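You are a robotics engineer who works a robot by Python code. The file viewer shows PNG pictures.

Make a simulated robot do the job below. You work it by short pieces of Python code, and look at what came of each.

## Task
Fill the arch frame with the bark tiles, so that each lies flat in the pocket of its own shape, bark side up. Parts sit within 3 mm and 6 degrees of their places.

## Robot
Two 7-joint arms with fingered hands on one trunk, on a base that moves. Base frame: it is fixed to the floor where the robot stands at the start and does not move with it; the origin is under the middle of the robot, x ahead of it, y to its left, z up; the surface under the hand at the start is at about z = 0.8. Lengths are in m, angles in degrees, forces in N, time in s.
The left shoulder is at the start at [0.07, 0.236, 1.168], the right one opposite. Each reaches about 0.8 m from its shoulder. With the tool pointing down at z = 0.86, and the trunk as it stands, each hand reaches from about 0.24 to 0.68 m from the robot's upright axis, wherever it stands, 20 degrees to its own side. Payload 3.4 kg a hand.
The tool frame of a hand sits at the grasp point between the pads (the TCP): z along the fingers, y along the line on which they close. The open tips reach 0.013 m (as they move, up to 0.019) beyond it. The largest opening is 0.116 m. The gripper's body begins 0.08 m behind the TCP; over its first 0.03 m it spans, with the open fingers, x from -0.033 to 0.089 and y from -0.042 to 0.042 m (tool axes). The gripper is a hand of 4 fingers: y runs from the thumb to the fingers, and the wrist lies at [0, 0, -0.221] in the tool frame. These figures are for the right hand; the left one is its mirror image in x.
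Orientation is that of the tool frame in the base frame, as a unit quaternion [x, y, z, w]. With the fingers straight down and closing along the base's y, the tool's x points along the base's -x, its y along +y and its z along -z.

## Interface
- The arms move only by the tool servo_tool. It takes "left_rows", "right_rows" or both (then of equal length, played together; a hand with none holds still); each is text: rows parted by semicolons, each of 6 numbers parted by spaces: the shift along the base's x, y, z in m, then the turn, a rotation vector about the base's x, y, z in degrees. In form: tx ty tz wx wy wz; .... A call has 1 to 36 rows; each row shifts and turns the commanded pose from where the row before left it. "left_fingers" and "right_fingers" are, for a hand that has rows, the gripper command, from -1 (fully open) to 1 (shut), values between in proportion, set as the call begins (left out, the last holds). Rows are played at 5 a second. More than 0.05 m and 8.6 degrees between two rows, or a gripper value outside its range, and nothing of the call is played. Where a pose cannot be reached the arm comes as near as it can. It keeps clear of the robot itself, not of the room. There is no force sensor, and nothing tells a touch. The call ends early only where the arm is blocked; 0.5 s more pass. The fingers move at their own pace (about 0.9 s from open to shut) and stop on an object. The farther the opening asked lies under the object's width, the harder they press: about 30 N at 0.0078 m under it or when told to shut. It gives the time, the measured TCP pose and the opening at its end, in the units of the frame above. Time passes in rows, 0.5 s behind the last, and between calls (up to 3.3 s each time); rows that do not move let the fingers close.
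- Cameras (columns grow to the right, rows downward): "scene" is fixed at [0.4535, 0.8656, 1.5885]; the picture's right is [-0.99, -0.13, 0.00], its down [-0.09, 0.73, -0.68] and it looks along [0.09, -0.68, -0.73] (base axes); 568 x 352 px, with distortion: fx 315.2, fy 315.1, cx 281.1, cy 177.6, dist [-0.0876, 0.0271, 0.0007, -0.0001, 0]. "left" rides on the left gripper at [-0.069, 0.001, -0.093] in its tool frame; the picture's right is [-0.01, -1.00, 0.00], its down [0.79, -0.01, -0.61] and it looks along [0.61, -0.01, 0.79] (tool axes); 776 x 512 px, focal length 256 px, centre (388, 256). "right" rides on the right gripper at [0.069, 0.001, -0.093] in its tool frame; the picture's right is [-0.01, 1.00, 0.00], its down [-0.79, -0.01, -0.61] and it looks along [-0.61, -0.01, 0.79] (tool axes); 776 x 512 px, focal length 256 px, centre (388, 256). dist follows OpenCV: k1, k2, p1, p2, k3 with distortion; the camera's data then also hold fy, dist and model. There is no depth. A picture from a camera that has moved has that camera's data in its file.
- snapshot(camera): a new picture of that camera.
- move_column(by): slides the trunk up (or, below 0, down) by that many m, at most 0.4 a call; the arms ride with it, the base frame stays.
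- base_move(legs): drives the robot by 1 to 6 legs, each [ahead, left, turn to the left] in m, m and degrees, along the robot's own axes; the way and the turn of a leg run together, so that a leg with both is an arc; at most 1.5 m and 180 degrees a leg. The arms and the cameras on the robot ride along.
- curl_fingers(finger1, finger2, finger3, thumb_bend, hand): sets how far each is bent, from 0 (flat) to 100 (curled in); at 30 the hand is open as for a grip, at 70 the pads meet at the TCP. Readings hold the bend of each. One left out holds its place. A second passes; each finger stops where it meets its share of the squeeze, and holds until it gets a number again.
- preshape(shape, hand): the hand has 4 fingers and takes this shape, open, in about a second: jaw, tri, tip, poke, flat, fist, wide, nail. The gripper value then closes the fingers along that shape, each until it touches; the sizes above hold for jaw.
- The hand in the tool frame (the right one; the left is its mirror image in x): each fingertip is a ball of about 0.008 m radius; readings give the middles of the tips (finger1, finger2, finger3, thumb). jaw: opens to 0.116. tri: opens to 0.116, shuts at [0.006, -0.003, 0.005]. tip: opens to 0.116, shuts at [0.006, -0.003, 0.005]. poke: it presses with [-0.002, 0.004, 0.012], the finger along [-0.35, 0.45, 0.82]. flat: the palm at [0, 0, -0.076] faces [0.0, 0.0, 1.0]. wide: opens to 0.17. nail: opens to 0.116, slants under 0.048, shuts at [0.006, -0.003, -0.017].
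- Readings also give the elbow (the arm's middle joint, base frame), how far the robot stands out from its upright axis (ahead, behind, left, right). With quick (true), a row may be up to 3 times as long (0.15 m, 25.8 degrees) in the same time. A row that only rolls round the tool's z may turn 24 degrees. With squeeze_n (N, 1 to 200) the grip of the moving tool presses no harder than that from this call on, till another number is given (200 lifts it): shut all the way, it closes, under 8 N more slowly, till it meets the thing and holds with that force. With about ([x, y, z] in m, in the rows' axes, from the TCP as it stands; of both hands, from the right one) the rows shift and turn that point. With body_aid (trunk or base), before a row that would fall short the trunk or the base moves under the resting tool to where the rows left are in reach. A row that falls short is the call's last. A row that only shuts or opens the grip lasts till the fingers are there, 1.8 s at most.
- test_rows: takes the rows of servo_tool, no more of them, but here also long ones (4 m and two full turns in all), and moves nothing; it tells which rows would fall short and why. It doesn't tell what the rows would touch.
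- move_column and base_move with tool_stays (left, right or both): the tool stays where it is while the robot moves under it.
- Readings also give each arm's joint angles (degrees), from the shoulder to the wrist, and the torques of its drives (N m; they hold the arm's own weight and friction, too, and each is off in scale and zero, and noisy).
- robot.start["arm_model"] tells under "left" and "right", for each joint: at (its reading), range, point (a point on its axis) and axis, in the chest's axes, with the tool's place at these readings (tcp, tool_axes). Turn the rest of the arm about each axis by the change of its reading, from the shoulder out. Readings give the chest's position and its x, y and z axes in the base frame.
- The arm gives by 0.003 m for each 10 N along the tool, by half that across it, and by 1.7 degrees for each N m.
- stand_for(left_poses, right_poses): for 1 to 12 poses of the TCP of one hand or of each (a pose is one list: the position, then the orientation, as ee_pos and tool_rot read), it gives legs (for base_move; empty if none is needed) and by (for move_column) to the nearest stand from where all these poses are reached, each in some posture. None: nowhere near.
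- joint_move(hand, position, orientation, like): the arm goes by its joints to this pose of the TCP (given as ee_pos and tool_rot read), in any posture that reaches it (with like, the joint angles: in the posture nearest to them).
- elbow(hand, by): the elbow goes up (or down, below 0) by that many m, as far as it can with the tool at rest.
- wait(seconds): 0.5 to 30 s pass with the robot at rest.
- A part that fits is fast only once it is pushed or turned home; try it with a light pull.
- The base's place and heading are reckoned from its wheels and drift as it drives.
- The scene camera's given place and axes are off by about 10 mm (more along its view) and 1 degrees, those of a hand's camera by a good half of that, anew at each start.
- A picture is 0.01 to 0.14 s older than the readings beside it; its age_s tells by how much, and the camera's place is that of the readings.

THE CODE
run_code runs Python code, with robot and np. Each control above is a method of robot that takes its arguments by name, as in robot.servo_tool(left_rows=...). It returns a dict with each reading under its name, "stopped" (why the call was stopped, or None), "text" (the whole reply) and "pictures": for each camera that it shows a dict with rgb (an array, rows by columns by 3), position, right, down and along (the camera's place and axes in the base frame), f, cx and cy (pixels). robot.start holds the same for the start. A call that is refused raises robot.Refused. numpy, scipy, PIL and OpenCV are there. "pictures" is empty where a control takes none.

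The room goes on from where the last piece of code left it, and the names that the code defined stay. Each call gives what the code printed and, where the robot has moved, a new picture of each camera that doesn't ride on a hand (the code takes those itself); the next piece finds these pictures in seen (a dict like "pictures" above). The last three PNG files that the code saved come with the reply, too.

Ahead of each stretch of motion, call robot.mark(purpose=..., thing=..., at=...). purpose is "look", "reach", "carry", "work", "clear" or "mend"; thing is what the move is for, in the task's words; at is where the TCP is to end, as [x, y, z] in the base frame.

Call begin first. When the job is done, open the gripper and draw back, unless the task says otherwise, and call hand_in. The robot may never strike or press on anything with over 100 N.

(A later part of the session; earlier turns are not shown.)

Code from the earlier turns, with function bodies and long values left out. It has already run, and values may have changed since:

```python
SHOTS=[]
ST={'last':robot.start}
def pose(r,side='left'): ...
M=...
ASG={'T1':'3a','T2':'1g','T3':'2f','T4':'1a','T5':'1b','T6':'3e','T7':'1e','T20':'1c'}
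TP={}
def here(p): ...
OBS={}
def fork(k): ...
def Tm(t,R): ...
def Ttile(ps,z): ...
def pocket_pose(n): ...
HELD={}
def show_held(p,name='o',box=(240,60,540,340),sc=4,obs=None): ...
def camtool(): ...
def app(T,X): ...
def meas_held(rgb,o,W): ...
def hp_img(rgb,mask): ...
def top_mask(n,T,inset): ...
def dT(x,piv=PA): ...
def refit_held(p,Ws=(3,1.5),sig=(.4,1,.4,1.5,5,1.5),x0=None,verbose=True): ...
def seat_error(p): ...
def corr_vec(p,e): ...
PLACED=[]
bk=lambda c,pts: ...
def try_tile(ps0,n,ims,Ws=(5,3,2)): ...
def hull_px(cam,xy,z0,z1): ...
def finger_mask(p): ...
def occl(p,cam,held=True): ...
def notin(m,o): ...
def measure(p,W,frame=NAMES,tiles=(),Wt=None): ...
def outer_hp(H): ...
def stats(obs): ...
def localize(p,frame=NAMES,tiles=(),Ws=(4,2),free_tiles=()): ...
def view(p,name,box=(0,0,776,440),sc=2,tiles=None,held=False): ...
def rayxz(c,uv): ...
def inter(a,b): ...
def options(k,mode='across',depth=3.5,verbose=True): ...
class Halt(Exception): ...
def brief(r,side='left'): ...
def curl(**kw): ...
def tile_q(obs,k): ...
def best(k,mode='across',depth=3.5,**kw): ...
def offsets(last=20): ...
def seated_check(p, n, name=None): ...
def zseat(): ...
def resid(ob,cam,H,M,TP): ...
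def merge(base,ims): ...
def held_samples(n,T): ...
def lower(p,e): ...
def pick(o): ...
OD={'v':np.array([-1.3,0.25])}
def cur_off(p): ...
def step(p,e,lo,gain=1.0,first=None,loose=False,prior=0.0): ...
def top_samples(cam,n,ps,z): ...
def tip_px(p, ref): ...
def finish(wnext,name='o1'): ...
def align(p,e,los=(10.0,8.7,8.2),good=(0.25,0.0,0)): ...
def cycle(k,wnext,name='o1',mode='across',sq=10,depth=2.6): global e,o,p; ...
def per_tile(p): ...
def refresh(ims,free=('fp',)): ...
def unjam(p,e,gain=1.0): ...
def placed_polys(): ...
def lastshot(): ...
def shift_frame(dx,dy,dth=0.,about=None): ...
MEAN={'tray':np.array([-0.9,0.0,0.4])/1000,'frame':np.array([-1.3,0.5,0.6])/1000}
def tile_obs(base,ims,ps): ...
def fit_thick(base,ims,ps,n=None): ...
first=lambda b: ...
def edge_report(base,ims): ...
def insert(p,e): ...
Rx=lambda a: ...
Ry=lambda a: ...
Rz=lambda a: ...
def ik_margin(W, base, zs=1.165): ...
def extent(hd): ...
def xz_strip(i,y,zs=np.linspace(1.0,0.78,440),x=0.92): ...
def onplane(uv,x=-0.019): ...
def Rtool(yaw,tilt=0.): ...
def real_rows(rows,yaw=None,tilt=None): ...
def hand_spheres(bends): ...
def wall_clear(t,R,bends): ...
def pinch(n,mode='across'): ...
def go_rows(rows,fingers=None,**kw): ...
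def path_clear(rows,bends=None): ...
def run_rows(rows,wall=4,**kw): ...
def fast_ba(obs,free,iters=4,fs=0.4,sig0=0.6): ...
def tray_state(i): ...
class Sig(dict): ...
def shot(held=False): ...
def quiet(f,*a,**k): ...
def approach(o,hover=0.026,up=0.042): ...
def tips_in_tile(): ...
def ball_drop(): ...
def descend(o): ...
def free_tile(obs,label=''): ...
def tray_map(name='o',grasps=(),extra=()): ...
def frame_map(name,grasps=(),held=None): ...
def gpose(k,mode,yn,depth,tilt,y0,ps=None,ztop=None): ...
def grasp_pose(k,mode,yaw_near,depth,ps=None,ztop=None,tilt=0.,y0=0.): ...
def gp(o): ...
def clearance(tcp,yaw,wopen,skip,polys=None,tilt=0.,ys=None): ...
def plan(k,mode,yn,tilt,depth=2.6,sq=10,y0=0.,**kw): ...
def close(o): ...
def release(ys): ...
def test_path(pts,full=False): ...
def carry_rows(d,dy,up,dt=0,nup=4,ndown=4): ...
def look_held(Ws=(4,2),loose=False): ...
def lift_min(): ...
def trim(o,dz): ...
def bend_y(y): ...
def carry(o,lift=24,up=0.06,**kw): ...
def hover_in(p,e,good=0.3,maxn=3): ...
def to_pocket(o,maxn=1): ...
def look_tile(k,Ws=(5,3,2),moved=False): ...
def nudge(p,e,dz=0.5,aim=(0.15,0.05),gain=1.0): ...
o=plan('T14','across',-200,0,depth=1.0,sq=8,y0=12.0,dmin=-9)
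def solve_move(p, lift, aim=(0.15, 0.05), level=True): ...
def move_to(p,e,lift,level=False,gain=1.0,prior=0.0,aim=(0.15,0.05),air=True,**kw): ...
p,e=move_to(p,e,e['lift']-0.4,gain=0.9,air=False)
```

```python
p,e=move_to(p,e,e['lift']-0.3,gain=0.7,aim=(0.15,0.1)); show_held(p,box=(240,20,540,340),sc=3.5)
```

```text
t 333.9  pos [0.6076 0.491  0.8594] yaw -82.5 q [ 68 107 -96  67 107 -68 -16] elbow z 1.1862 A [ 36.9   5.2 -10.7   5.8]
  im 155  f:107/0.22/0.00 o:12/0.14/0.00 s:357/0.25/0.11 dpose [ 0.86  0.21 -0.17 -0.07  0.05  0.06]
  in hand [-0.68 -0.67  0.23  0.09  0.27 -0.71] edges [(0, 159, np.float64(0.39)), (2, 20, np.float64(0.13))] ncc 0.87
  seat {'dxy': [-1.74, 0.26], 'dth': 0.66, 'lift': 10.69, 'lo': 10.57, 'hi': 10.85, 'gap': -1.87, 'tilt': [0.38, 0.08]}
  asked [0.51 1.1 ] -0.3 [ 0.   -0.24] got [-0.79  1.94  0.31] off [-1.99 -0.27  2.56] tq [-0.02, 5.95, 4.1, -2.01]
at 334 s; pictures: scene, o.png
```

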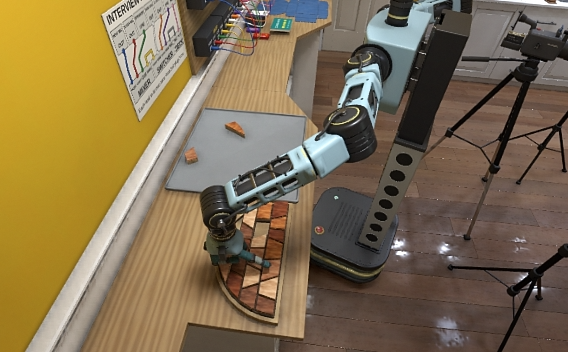

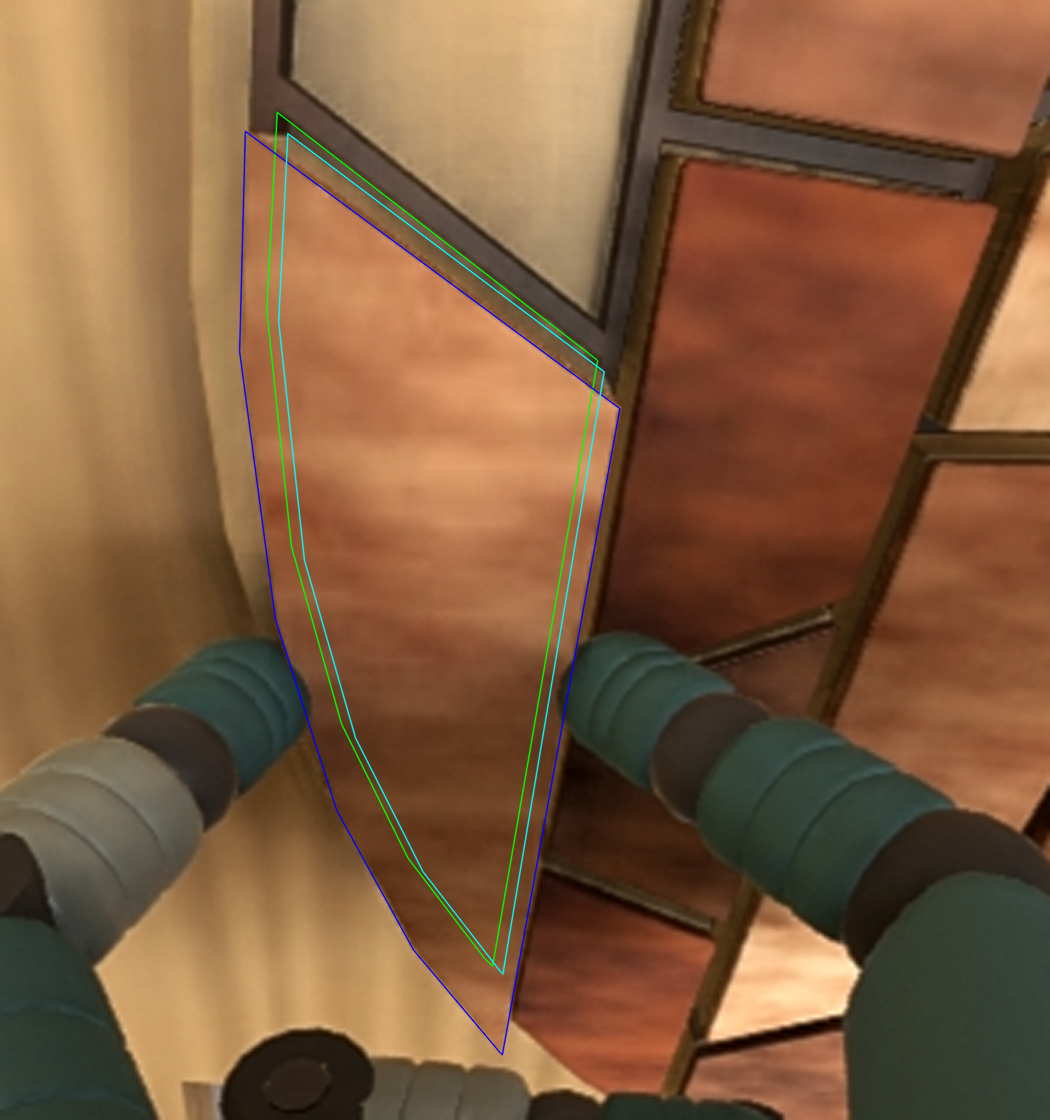

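```python
p,e=move_to(p,e,e['lift']+1.2,gain=0.7,aim=(0.15,0.1),air=False); show_held(p,box=(240,20,540,340),sc=3.5)
```

```text
t 334.7  pos [0.6108 0.4926 0.8591] yaw -82.9 q [ 68 107 -96  66 107 -69 -17] elbow z 1.1848 A [ 36.9   5.2 -10.7   5.8]
  im 156  f:96/0.26/0.00 o:12/0.17/0.00 s:376/0.26/0.05 dpose [-0.19 -0.32  1.22 -0.04  0.05  0.08]
  in hand [-0.65 -1.07  0.59 -0.47  0.37 -0.63] edges [(0, 155, np.float64(0.26)), (2, 17, np.float64(0.13))] ncc 0.87
  seat {'dxy': [-0.57, 0.92], 'dth': 0.11, 'lift': 10.98, 'lo': 10.9, 'hi': 11.03, 'gap': -0.0, 'tilt': [-0.16, -0.05]}
  asked [1.48 0.01] 1.2 [-0.   -0.46] got [1.56 0.79 0.5 ] off [-1.91  0.51  1.86] tq [1.0, 5.31, 5.26, -1.96]
at 335 s; pictures: scene, o.png
```

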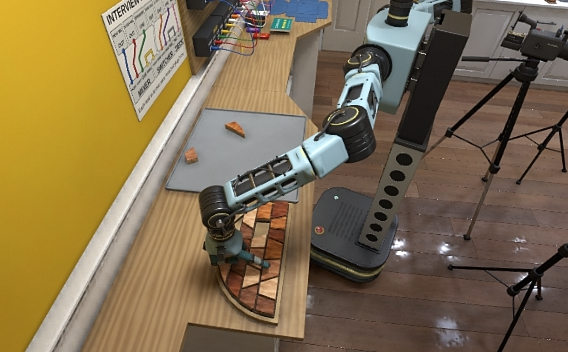

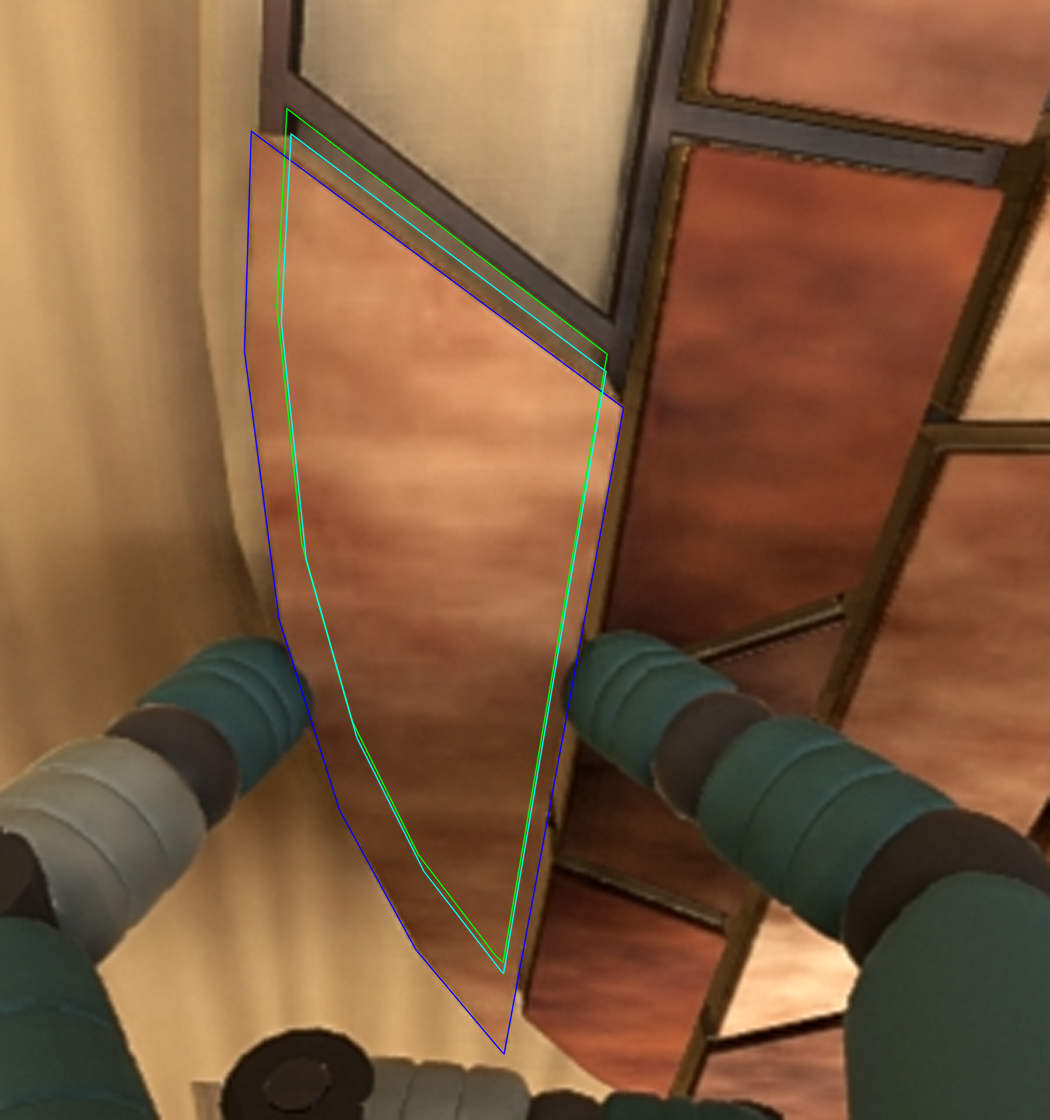

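```python
p,e=move_to(p,e,e['lift']+0.3,gain=0.95,aim=(0.2,0.25),air=False); show_held(p,box=(240,20,540,340),sc=3.5)
```

```text
t 335.6  pos [0.6133 0.4918 0.8603] yaw -82.9 q [ 68 106 -96  66 107 -69 -17] elbow z 1.1812 A [ 36.9   5.2 -10.7   5.8]
  im 157  f:85/0.22/0.00 o:12/0.14/0.00 s:365/0.27/0.06 dpose [-0.93 -0.1   0.09 -0.07  0.07  0.07]
  in hand [-0.6  -1.17  0.62 -0.77  0.38 -0.46] edges [(0, 164, np.float64(0.17)), (2, 23, np.float64(0.24))] ncc 0.87
  seat {'dxy': [1.17, 0.4], 'dth': -0.06, 'lift': 11.27, 'lo': 11.04, 'hi': 11.43, 'gap': -0.56, 'tilt': [-0.5, -0.13]}
  asked [ 0.77 -0.61] 0.3 [ 0.   -0.11] got [ 1.72 -0.56  0.24] off [-0.96  0.56  1.8 ] tq [0.66, 5.11, 5.24, -1.83]
at 336 s; pictures: scene, o.png
```

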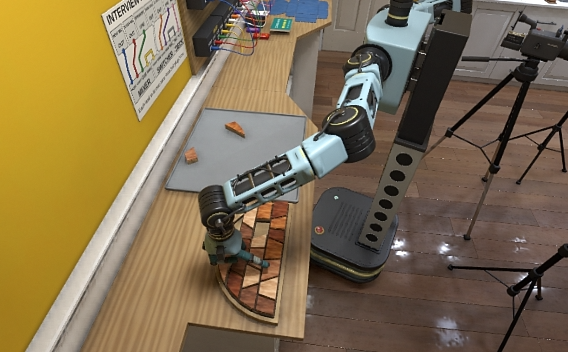

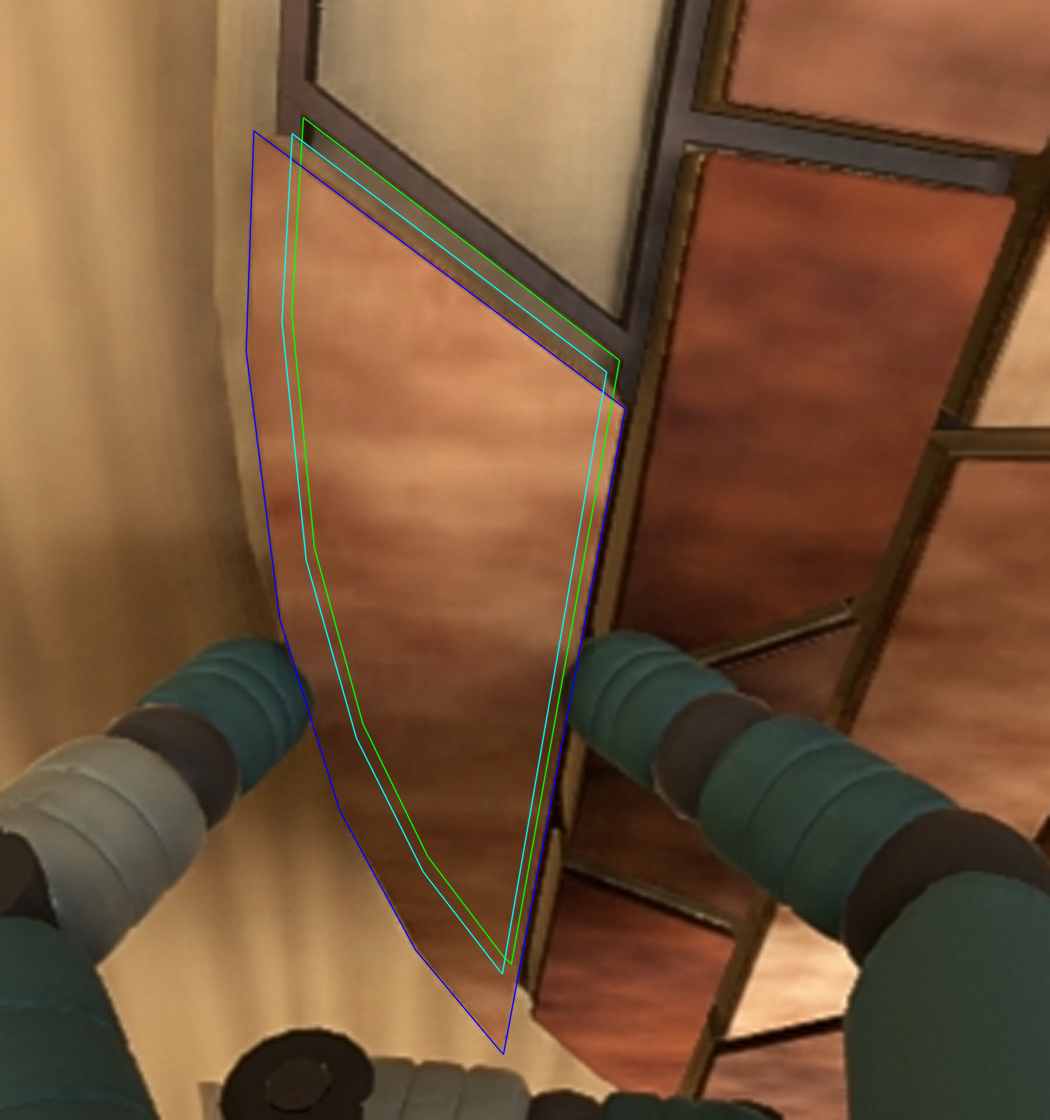

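```python
p,e=move_to(p,e,e['lift']-0.2,gain=0.85,aim=(0.15,0.25),air=False); show_held(p,box=(240,20,540,340),sc=3.5)
```

```text
t 336.3  pos [0.6092 0.4909 0.8602] yaw -82.9 q [ 68 107 -96  67 107 -69 -17] elbow z 1.1872 A [ 36.9   5.2 -10.7   5.8]
  im 158  f:108/0.19/0.00 o:12/0.18/0.00 s:367/0.24/0.06 dpose [ 1.02 -0.54  0.13 -0.05  0.02  0.12]
  in hand [-0.56 -1.03  0.7  -0.66  0.37 -0.45] edges [(0, 168, np.float64(0.35)), (2, 18, np.float64(0.19))] ncc 0.87
  seat {'dxy': [0.01, -0.57], 'dth': -0.06, 'lift': 10.76, 'lo': 10.6, 'hi': 10.88, 'gap': 0.16, 'tilt': [-0.35, -0.09]}
  asked [-0.88 -0.14] -0.2 [-0.    0.05] got [-1.24 -1.   -0.39] off [-1.32 -0.3   1.61] tq [0.09, 5.98, 4.61, -1.69]
at 336 s; pictures: scene, o.png
```

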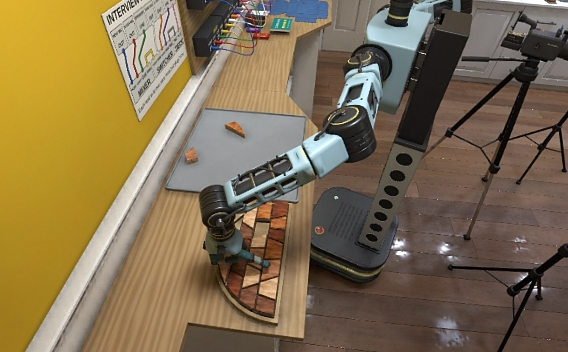

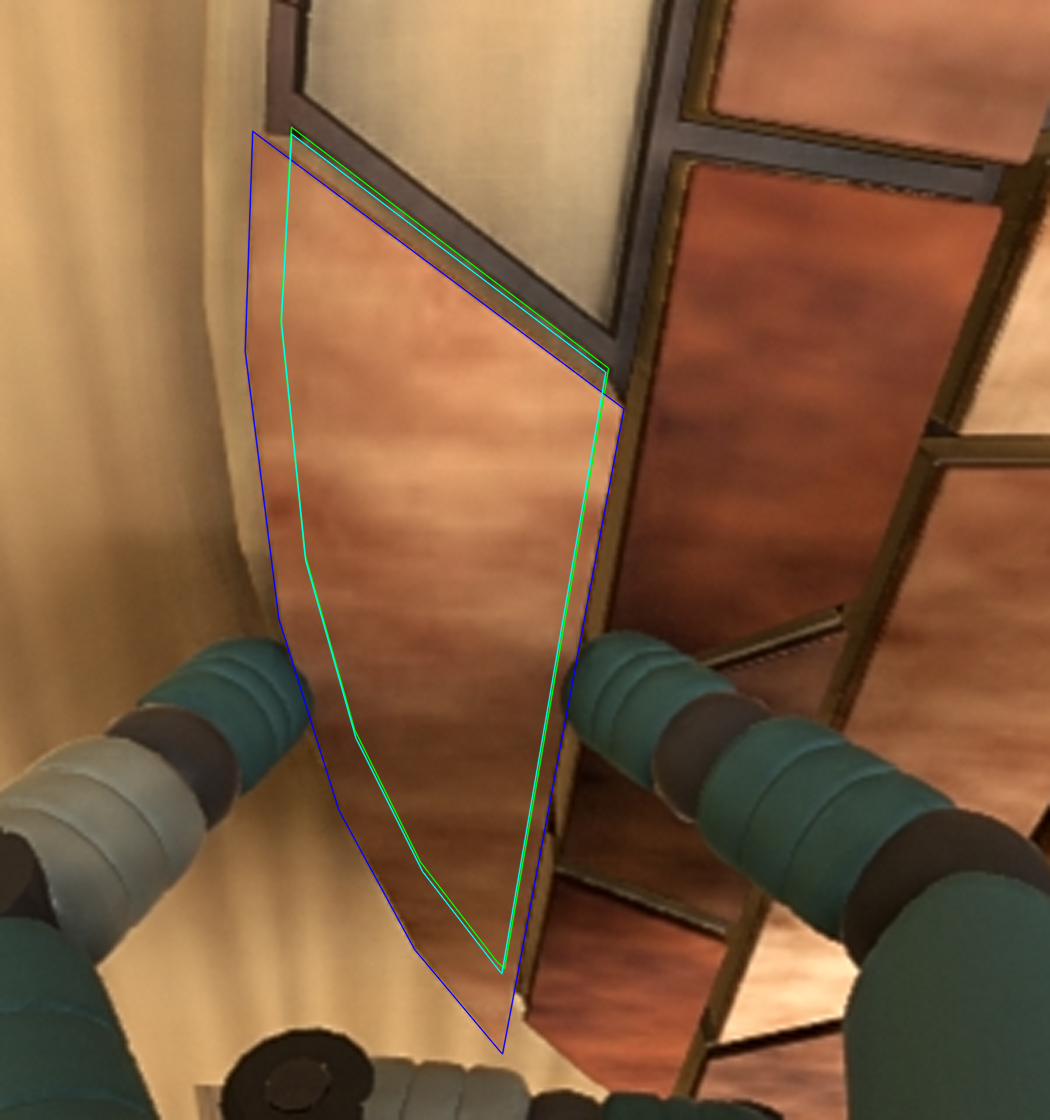

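```python
p,e=move_to(p,e,e['lift']-0.1,gain=0.8,aim=(0.15,0.25),air=False); show_held(p,box=(240,20,540,340),sc=3.5)
```

```text
t 336.9  pos [0.6111 0.4916 0.86  ] yaw -82.9 q [ 68 107 -96  66 108 -69 -17] elbow z 1.1872 A [ 35.3   4.6 -11.5   6.2]
  im 159  f:97/0.28/0.00 o:11/0.16/0.00 s:364/0.26/0.04 dpose [-0.94 -0.37 -0.06 -0.07  0.1   0.09]
  in hand [-0.66 -1.26  1.01 -1.12  0.41 -0.61] edges [(0, 156, np.float64(0.24)), (2, 6, np.float64(2.35))] ncc 0.86
  seat {'dxy': [-0.42, 0.3], 'dth': 0.1, 'lift': 10.85, 'lo': 10.52, 'hi': 11.09, 'gap': 0.16, 'tilt': [-0.76, -0.16]}
  asked [0.09 0.64] -0.1 [0.   0.05] got [-0.34  0.94  0.28] off [-1.75 -0.01  1.99] tq [0.54, 5.18, 4.54, -1.92]
at 337 s; pictures: scene, o.png
```

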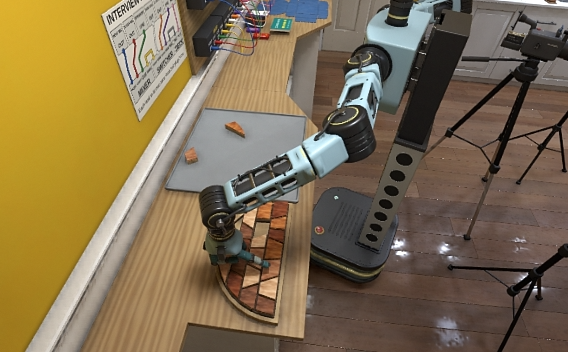

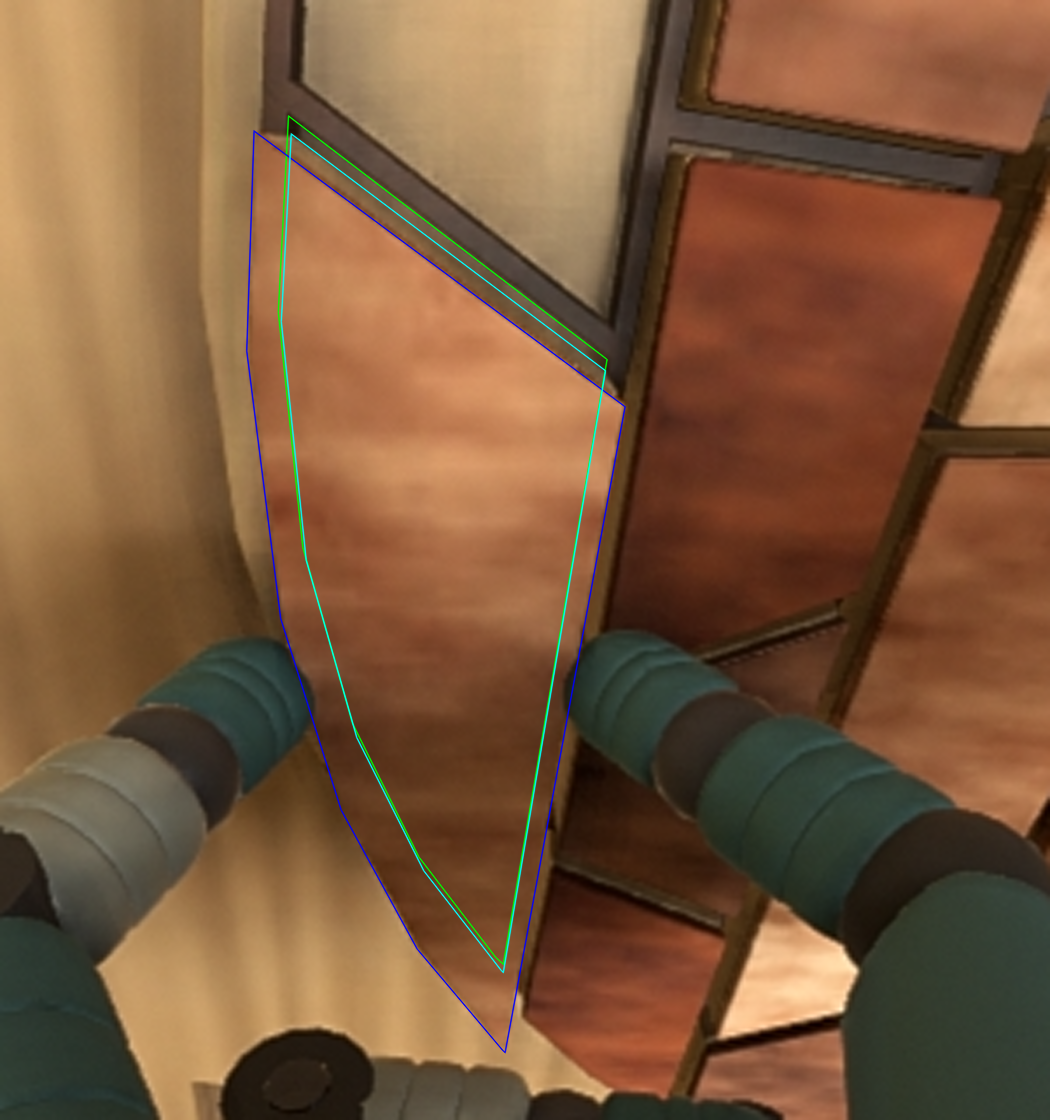

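```python
def release(ys):
    n=HELD['n']; t=pose(ST['last'])[0]
    robot.mark(purpose='clear',thing='bark tile',at=list(map(float,t)))
    r=curl(**{k:bend_y(y) for k,y in zip(('finger1','thumb_bend'),ys) if y is not None})
    PLACED.append(n); TP['S'+n]=pocket_pose(n); ASG['S'+n]=n
    p=shot(); obs=localize(p,Ws=(4,3,2),free_tiles=['S'+n]); OBS[p['id']]=obs
    r_=np.concatenate([o['r'] for o in obs if o.get('k')=='S'+n] or [[9]])
    print('  seated',n,'off',(TP['S'+n]-pocket_pose(n)).round(2),'n',len(r_),'mad',round(1.48*np.median(abs(r_)),2),'out',round((abs(r_)>1).mean(),2)); return p
p=release((43.5,None)); x=seated_check(p,'4a'); view(p,'o',box=(240,20,540,340),sc=3.5,tiles=[])
```

```text
t 338.3  pos [0.6112 0.4919 0.8596] yaw -82.9 q [ 68 107 -96  66 108 -69 -17] elbow z 1.1872 A [ 43.    5.  -11.5   6.2]
  im 160  f:88/0.26/0.00 o:12/0.20/0.00 s:485/0.25/0.04 dpose [-0.97 -0.36 -0.02 -0.05  0.06  0.08]
  seated 4a off [-0.25  0.08  0.72] n 108 mad 0.26 out 0.03
  free fit 4a dz 0.83 tilt [-0.2  0.8] mad 0.13
at 338 s; pictures: scene, o.png
```

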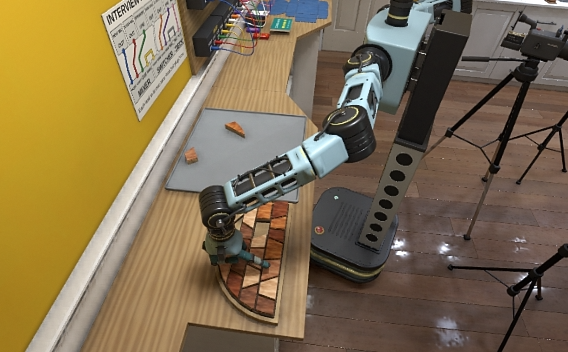

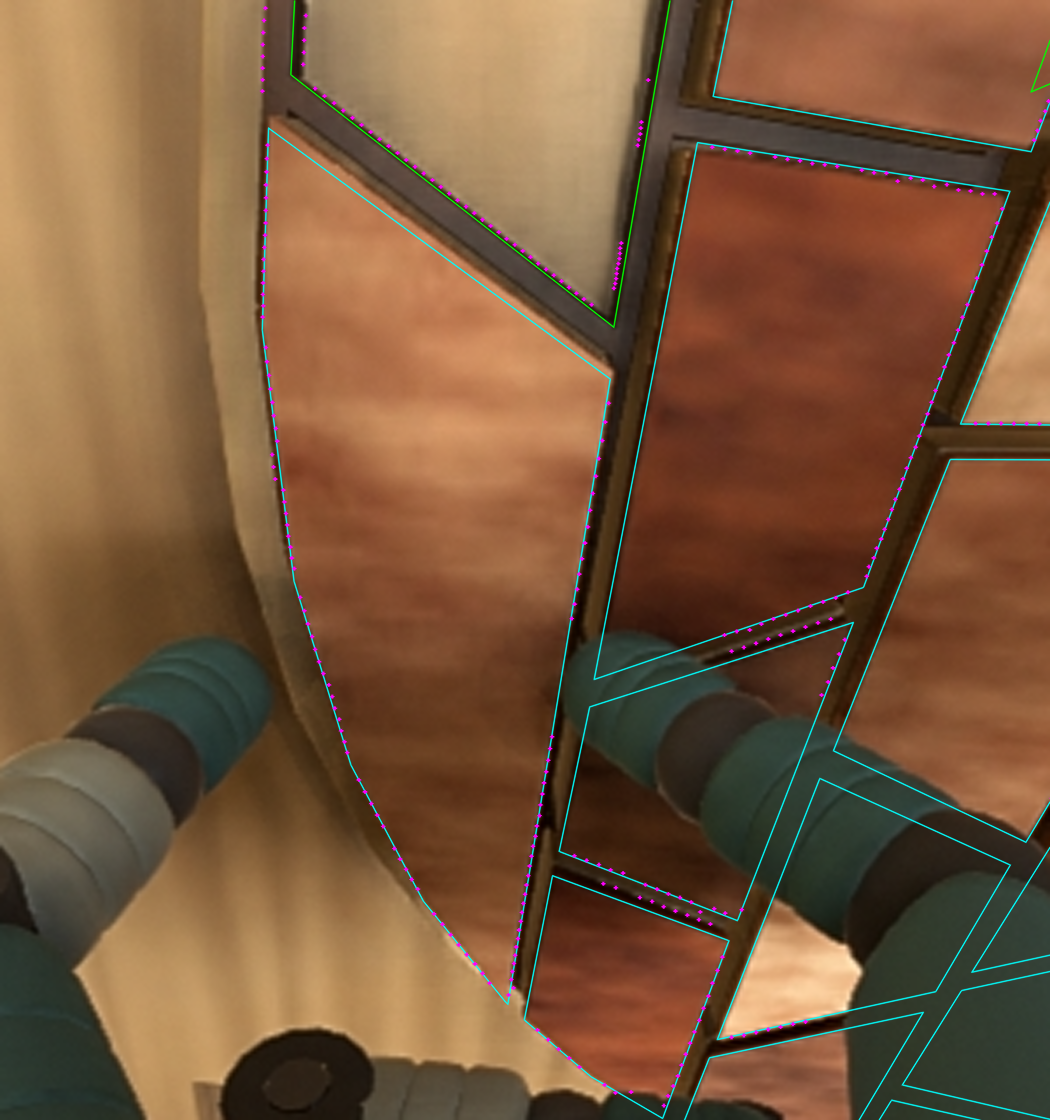

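```python
o=plan('T13','across',-217,0,depth=0.6,sq=8,y0=15.7,dmin=-9)
p=approach(o); tips=np.array(ST['last']['left_fingertips'])*1000; print(tips[[0,3]])
view(p,'o',box=(200,0,560,400),sc=2.8)
```

```text
plan T13 4b across pick [ 0.748 -0.089  0.829] -217 place [0.611 0.406 0.848] -97 w 31.3 side gaps 3.6 3.5 tray clear (147.9, 'T16') frame clear (-16.4, '3d') wall 67.6 every row is in reach
 t 344.5  pos [ 0.7485 -0.0897  0.8556] yaw 142.8 q [ 75  42 -84  82  80 -84 -67] elbow z 1.1155 A [ 43.    5.  -11.5   6.2]
  im 161  t:241/0.27/0.00 dpose [-0.22  0.82 -0.34 -0.12  0.03 -0.28] T13 4b moved [ 0.03 -0.06  0.01] fit 148 0.28 6
[[-19.5  43.    5. ]
 [-19.5 -11.5   6.2]]
at 344 s; pictures: scene, o.png
```

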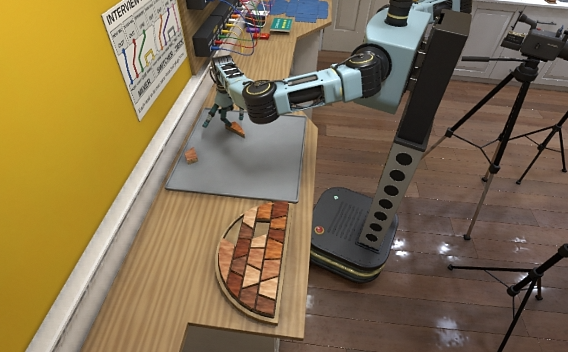

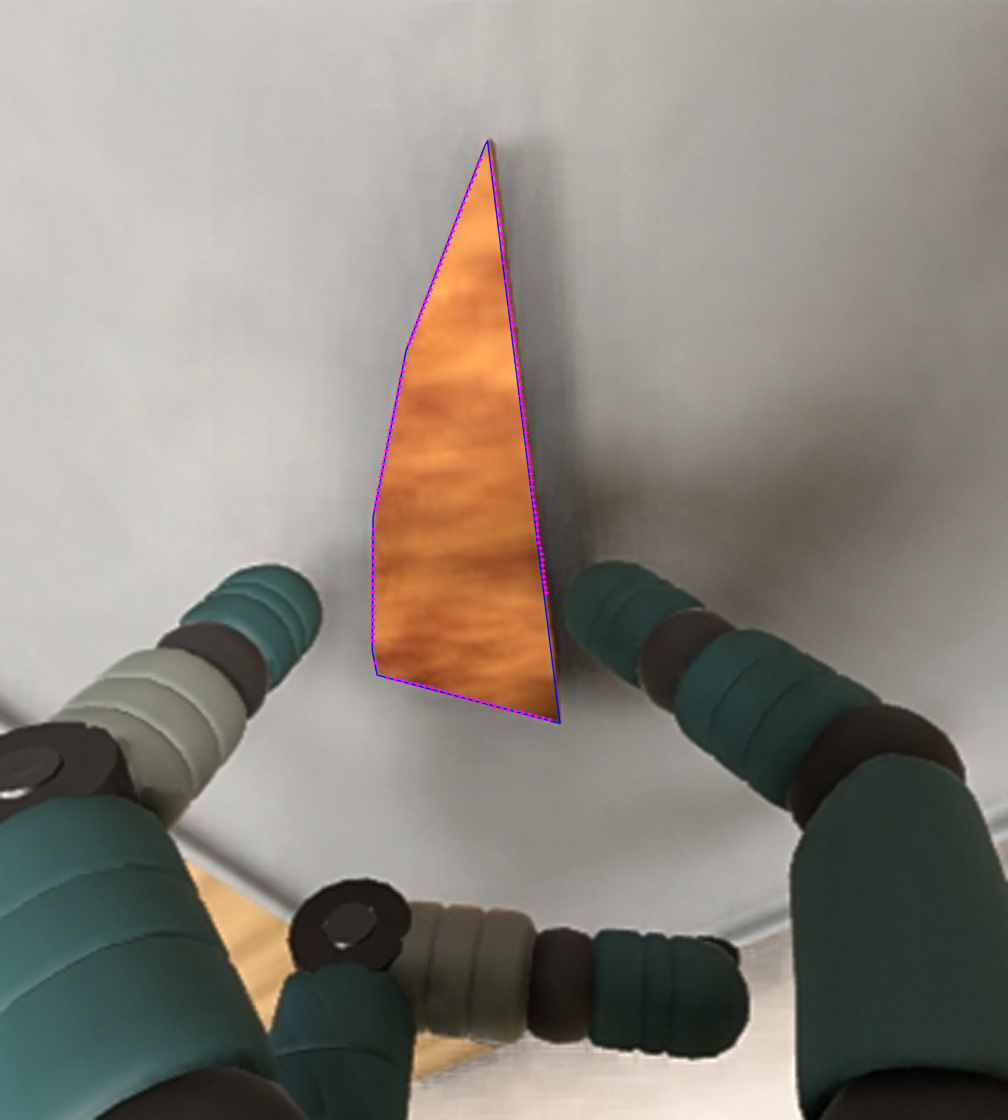

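```python
p=descend(o); print('depth',o['depth']-o['e'][2])
view(p,'o',box=(200,0,560,400),sc=2.8)
```

```text
t 345.9  pos [ 0.7484 -0.0878  0.8317] yaw 142.8 q [ 72  42 -85  80  78 -82 -68] elbow z 1.1028 A [ 43.    5.  -11.5   6.2]
  im 162  t:227/0.12/0.04 dpose [ 0.69 -0.21 -0.08  0.06 -0.04 -0.06] T13 4b moved [-0.04  0.05 -0.01] fit 151 0.32 6
  grasp error (tool axes) [0.35 0.87 0.92] -0.05 off [-1.61  0.73  2.29]
depth -0.31976369146640204
at 346 s; pictures: scene, o.png
```

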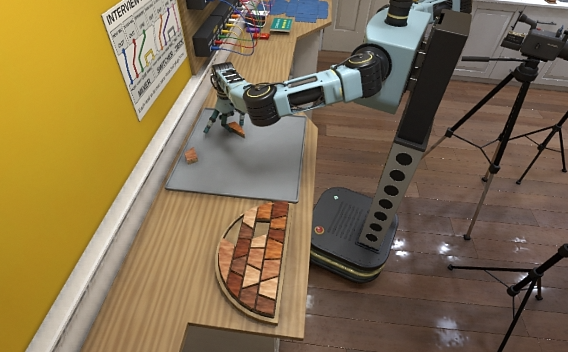

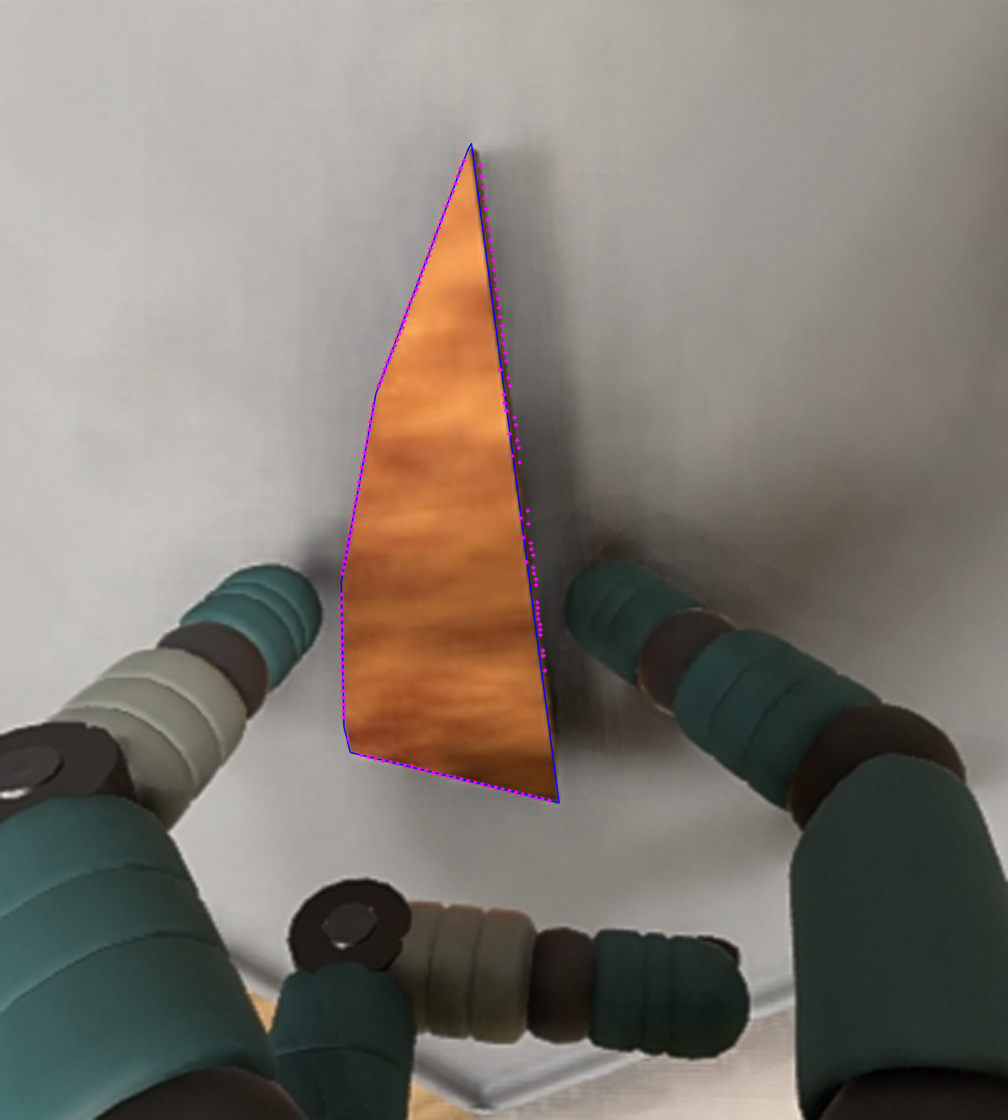

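```python
o['y0']=13.5; p=close(o); print(tips_in_tile().round(1)); show_held(p,box=(240,20,540,340),sc=3.5)
```

```text
t 347.1  pos [ 0.7487 -0.088   0.8314] yaw 142.8 q [ 72  42 -85  80  78 -82 -68] elbow z 1.1028 A [34.8  4.8 -9.   4. ]
  im 163  t:193/0.16/0.11 dpose [ 1.62  0.1  -0.74  0.05 -0.02 -0.06] T13 4b moved [ 3.69  2.39 -0.98] fit 105 0.48 6
  squeeze 3.52 tips over top [-0.5 45.8 18.9  0.4]
[[  22.5   -2.8   -0.5]
 [ -29.4   40.8   45.8]
 [-103.2   49.6   18.9]
 [ -20.9    3.1    0.4]]
at 347 s; pictures: scene, o.png
```

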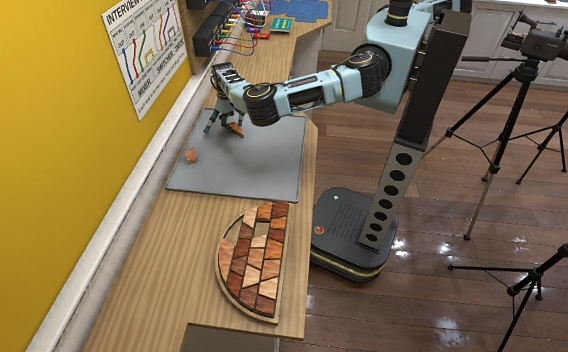

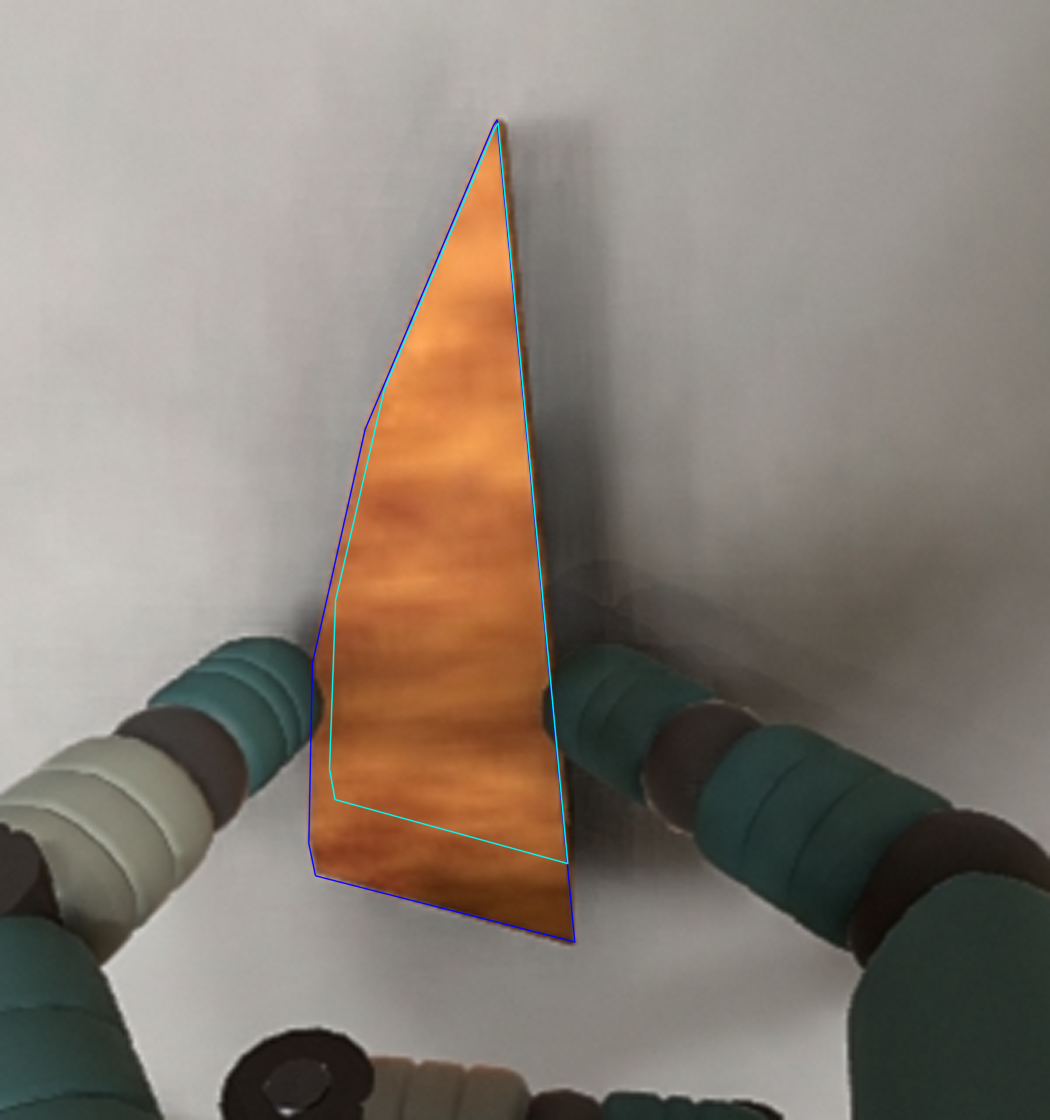

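```python
import PIL.Image
a=[PIL.Image.fromarray(SHOTS[i]['rgb'][40:200,350:420]).resize((490,1120),PIL.Image.BICUBIC) for i in (162,163)]
im=PIL.Image.new('RGB',(990,1120)); im.paste(a[0],(0,0)); im.paste(a[1],(500,0)); im.save('o.png')
view(p,'o2',box=(310,40,430,300),sc=4.3)
```

```text
at 347 s; pictures: o.png, o2.png
```

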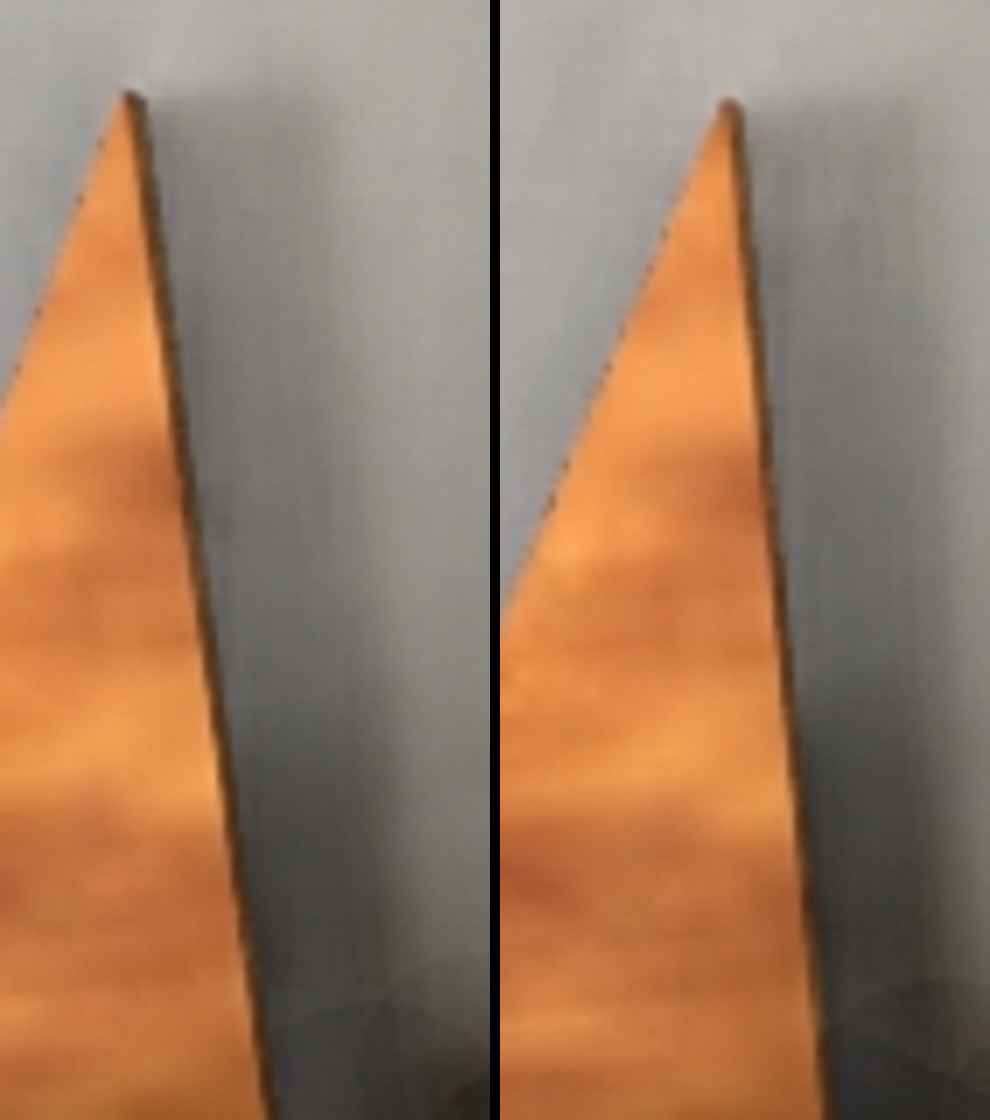

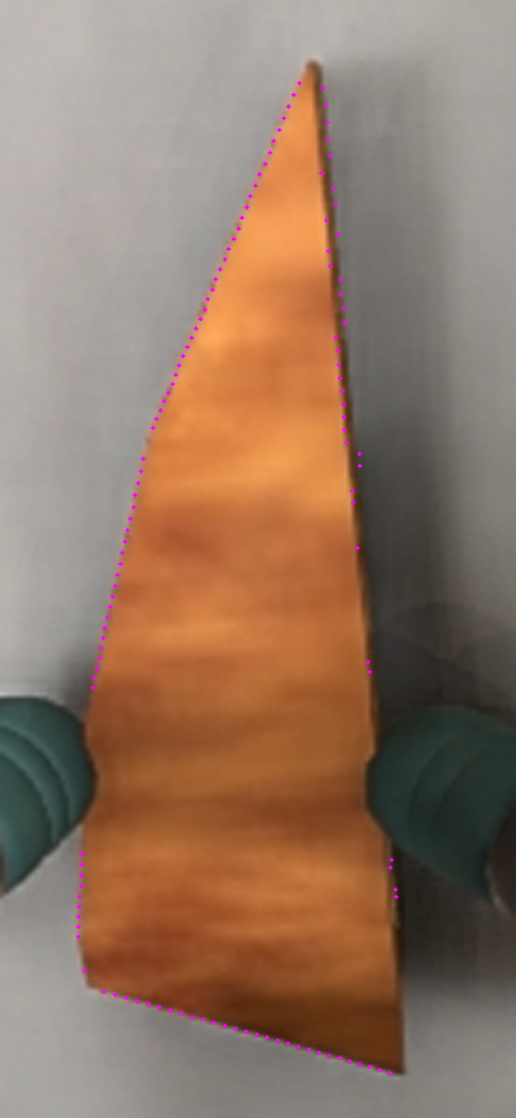

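```python
refit_held(p,sig=(1,1,1,1.5,0.5,1.5)); HELD['T0']=HELD['T'].copy(); HELD.pop('x'); p['heldT']=HELD['T'].copy()
MEAN['frame']=np.array([-0.0012,0.0004,0.0018]); OD['v']=np.array([-1.2,0.0])
p,e=carry(o,lift=26,squeeze_n=2.5); print(tips_in_tile()[:,2].round(1),lift_min()); show_held(p,box=(240,20,540,340),sc=3.5)
```

```text
in hand [-0.43 -0.13 -0.91  0.37 -0.51  0.01] edges [(0, 167, np.float64(0.28))] ncc 1.0
 t 352.8  pos [0.6132 0.4068 0.8716] yaw -96.2 q [ 69 114 -91  90  99 -69 -12] elbow z 1.1974 A [35.8  5.4 -9.   4. ]
  im 164  f:59/0.55/0.00 o:39/0.29/0.00 s:475/0.32/0.05 dpose [ 0.3   0.33  0.52 -0.05  0.   -0.15]
  in hand [-0.13  0.33 -0.02 -0.47 -0.95  0.07] edges [(0, 173, np.float64(0.54))] ncc 0.87
  seat {'dxy': [0.28, -0.17], 'dth': -0.09, 'lift': 25.31, 'lo': 24.0, 'hi': 27.02, 'gap': 0.35, 'tilt': [0.07, 1.67]}
[-2.1 45.9 19.1 -0.5] 10.386277131602764
at 353 s; pictures: scene, o.png
```

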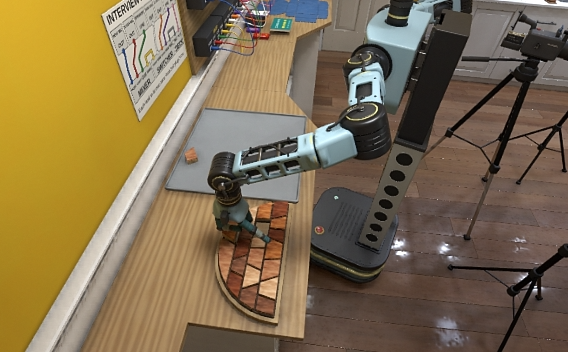

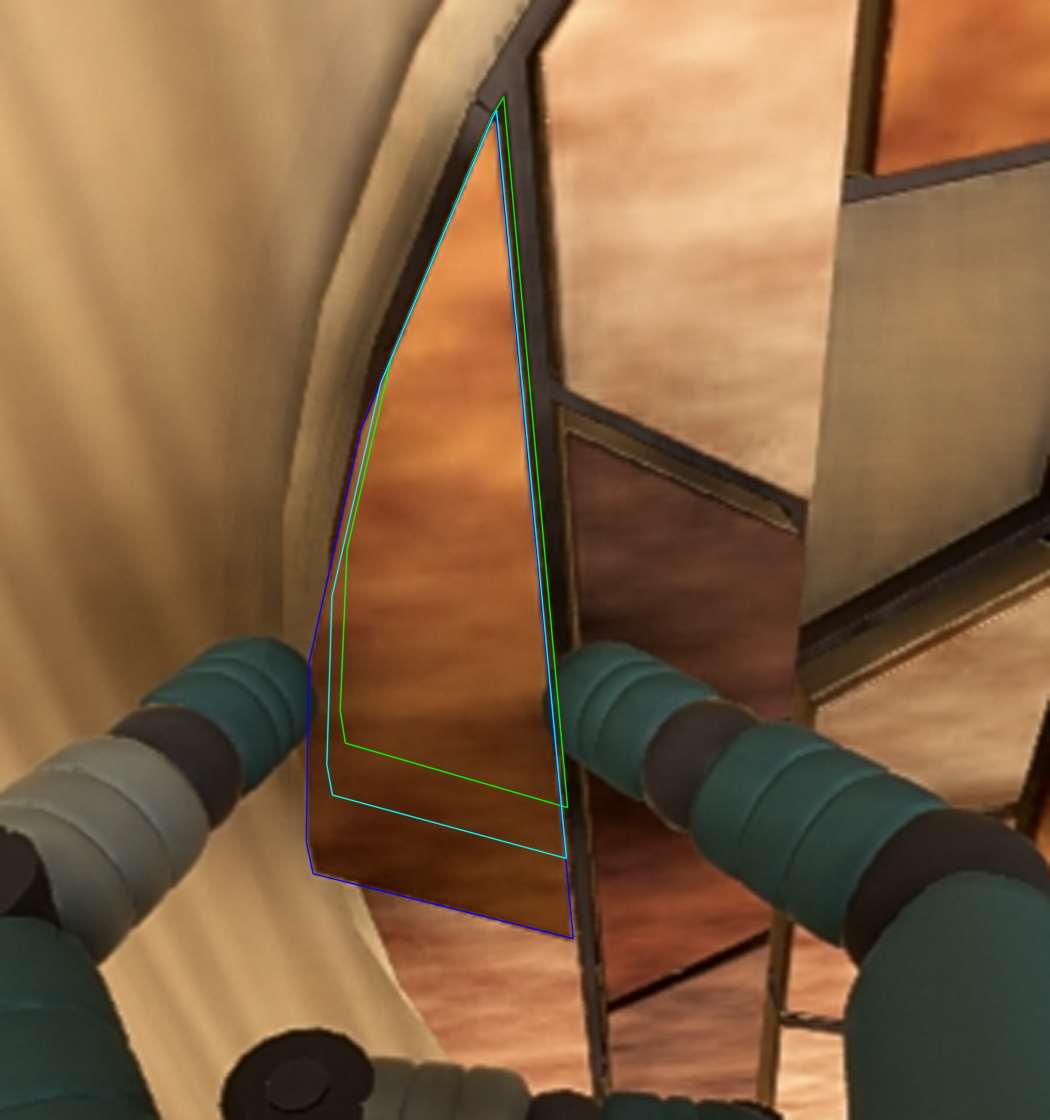

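```python
kk=[k for k in TP if k.startswith('T13_')]; print(kk)
p162=SHOTS[162]; T162=np.linalg.inv(Tm(*here(p162)))@Ttile(TP[kk[-1]],M['tz'][0]); print(T162[:3,3]*1000, HELD['T0'][:3,3]*1000, HELD['T'][:3,3]*1000)
for i in (162,163,164):
    T={162:T162,163:HELD['T0'],164:HELD['T']}[i]; o0=held_samples('4b',T); d0,k0=meas_held(SHOTS[i]['rgb'],o0,2.5)
    print(i,[(int(e_),int(t_),int(((o0[:,4]==e_)&(o0[:,5]==t_)&k0).sum()),round(float(np.median(d0[(o0[:,4]==e_)&(o0[:,5]==t_)&k0])),2)) for e_,t_ in np.unique(o0[k0][:,4:6],axis=0)])
```

```text
['T13_81']
[-19.08972774  15.43350896   5.28961394] [-18.92351917  12.02732969   3.51824499] [-19.03852946  12.34554116   3.40819192]
162 [(0, 0, 32, 0.17), (1, 2, 83, -1.78), (3, 0, 20, 0.28), (4, 0, 21, 0.35), (5, 0, 21, 0.31), (6, 0, 2, 0.04)]
163 [(0, 0, 32, 0.41), (1, 0, 79, 0.12), (3, 0, 21, 0.07), (4, 0, 21, 0.14), (5, 0, 17, -0.02), (6, 0, 2, -0.15)]
164 [(0, 0, 32, 0.31), (1, 0, 82, 0.79), (3, 0, 21, 0.19), (4, 0, 21, -0.02), (5, 0, 20, -0.07), (6, 0, 2, -0.34)]
at 353 s; pictures: none, as the robot has not moved
```

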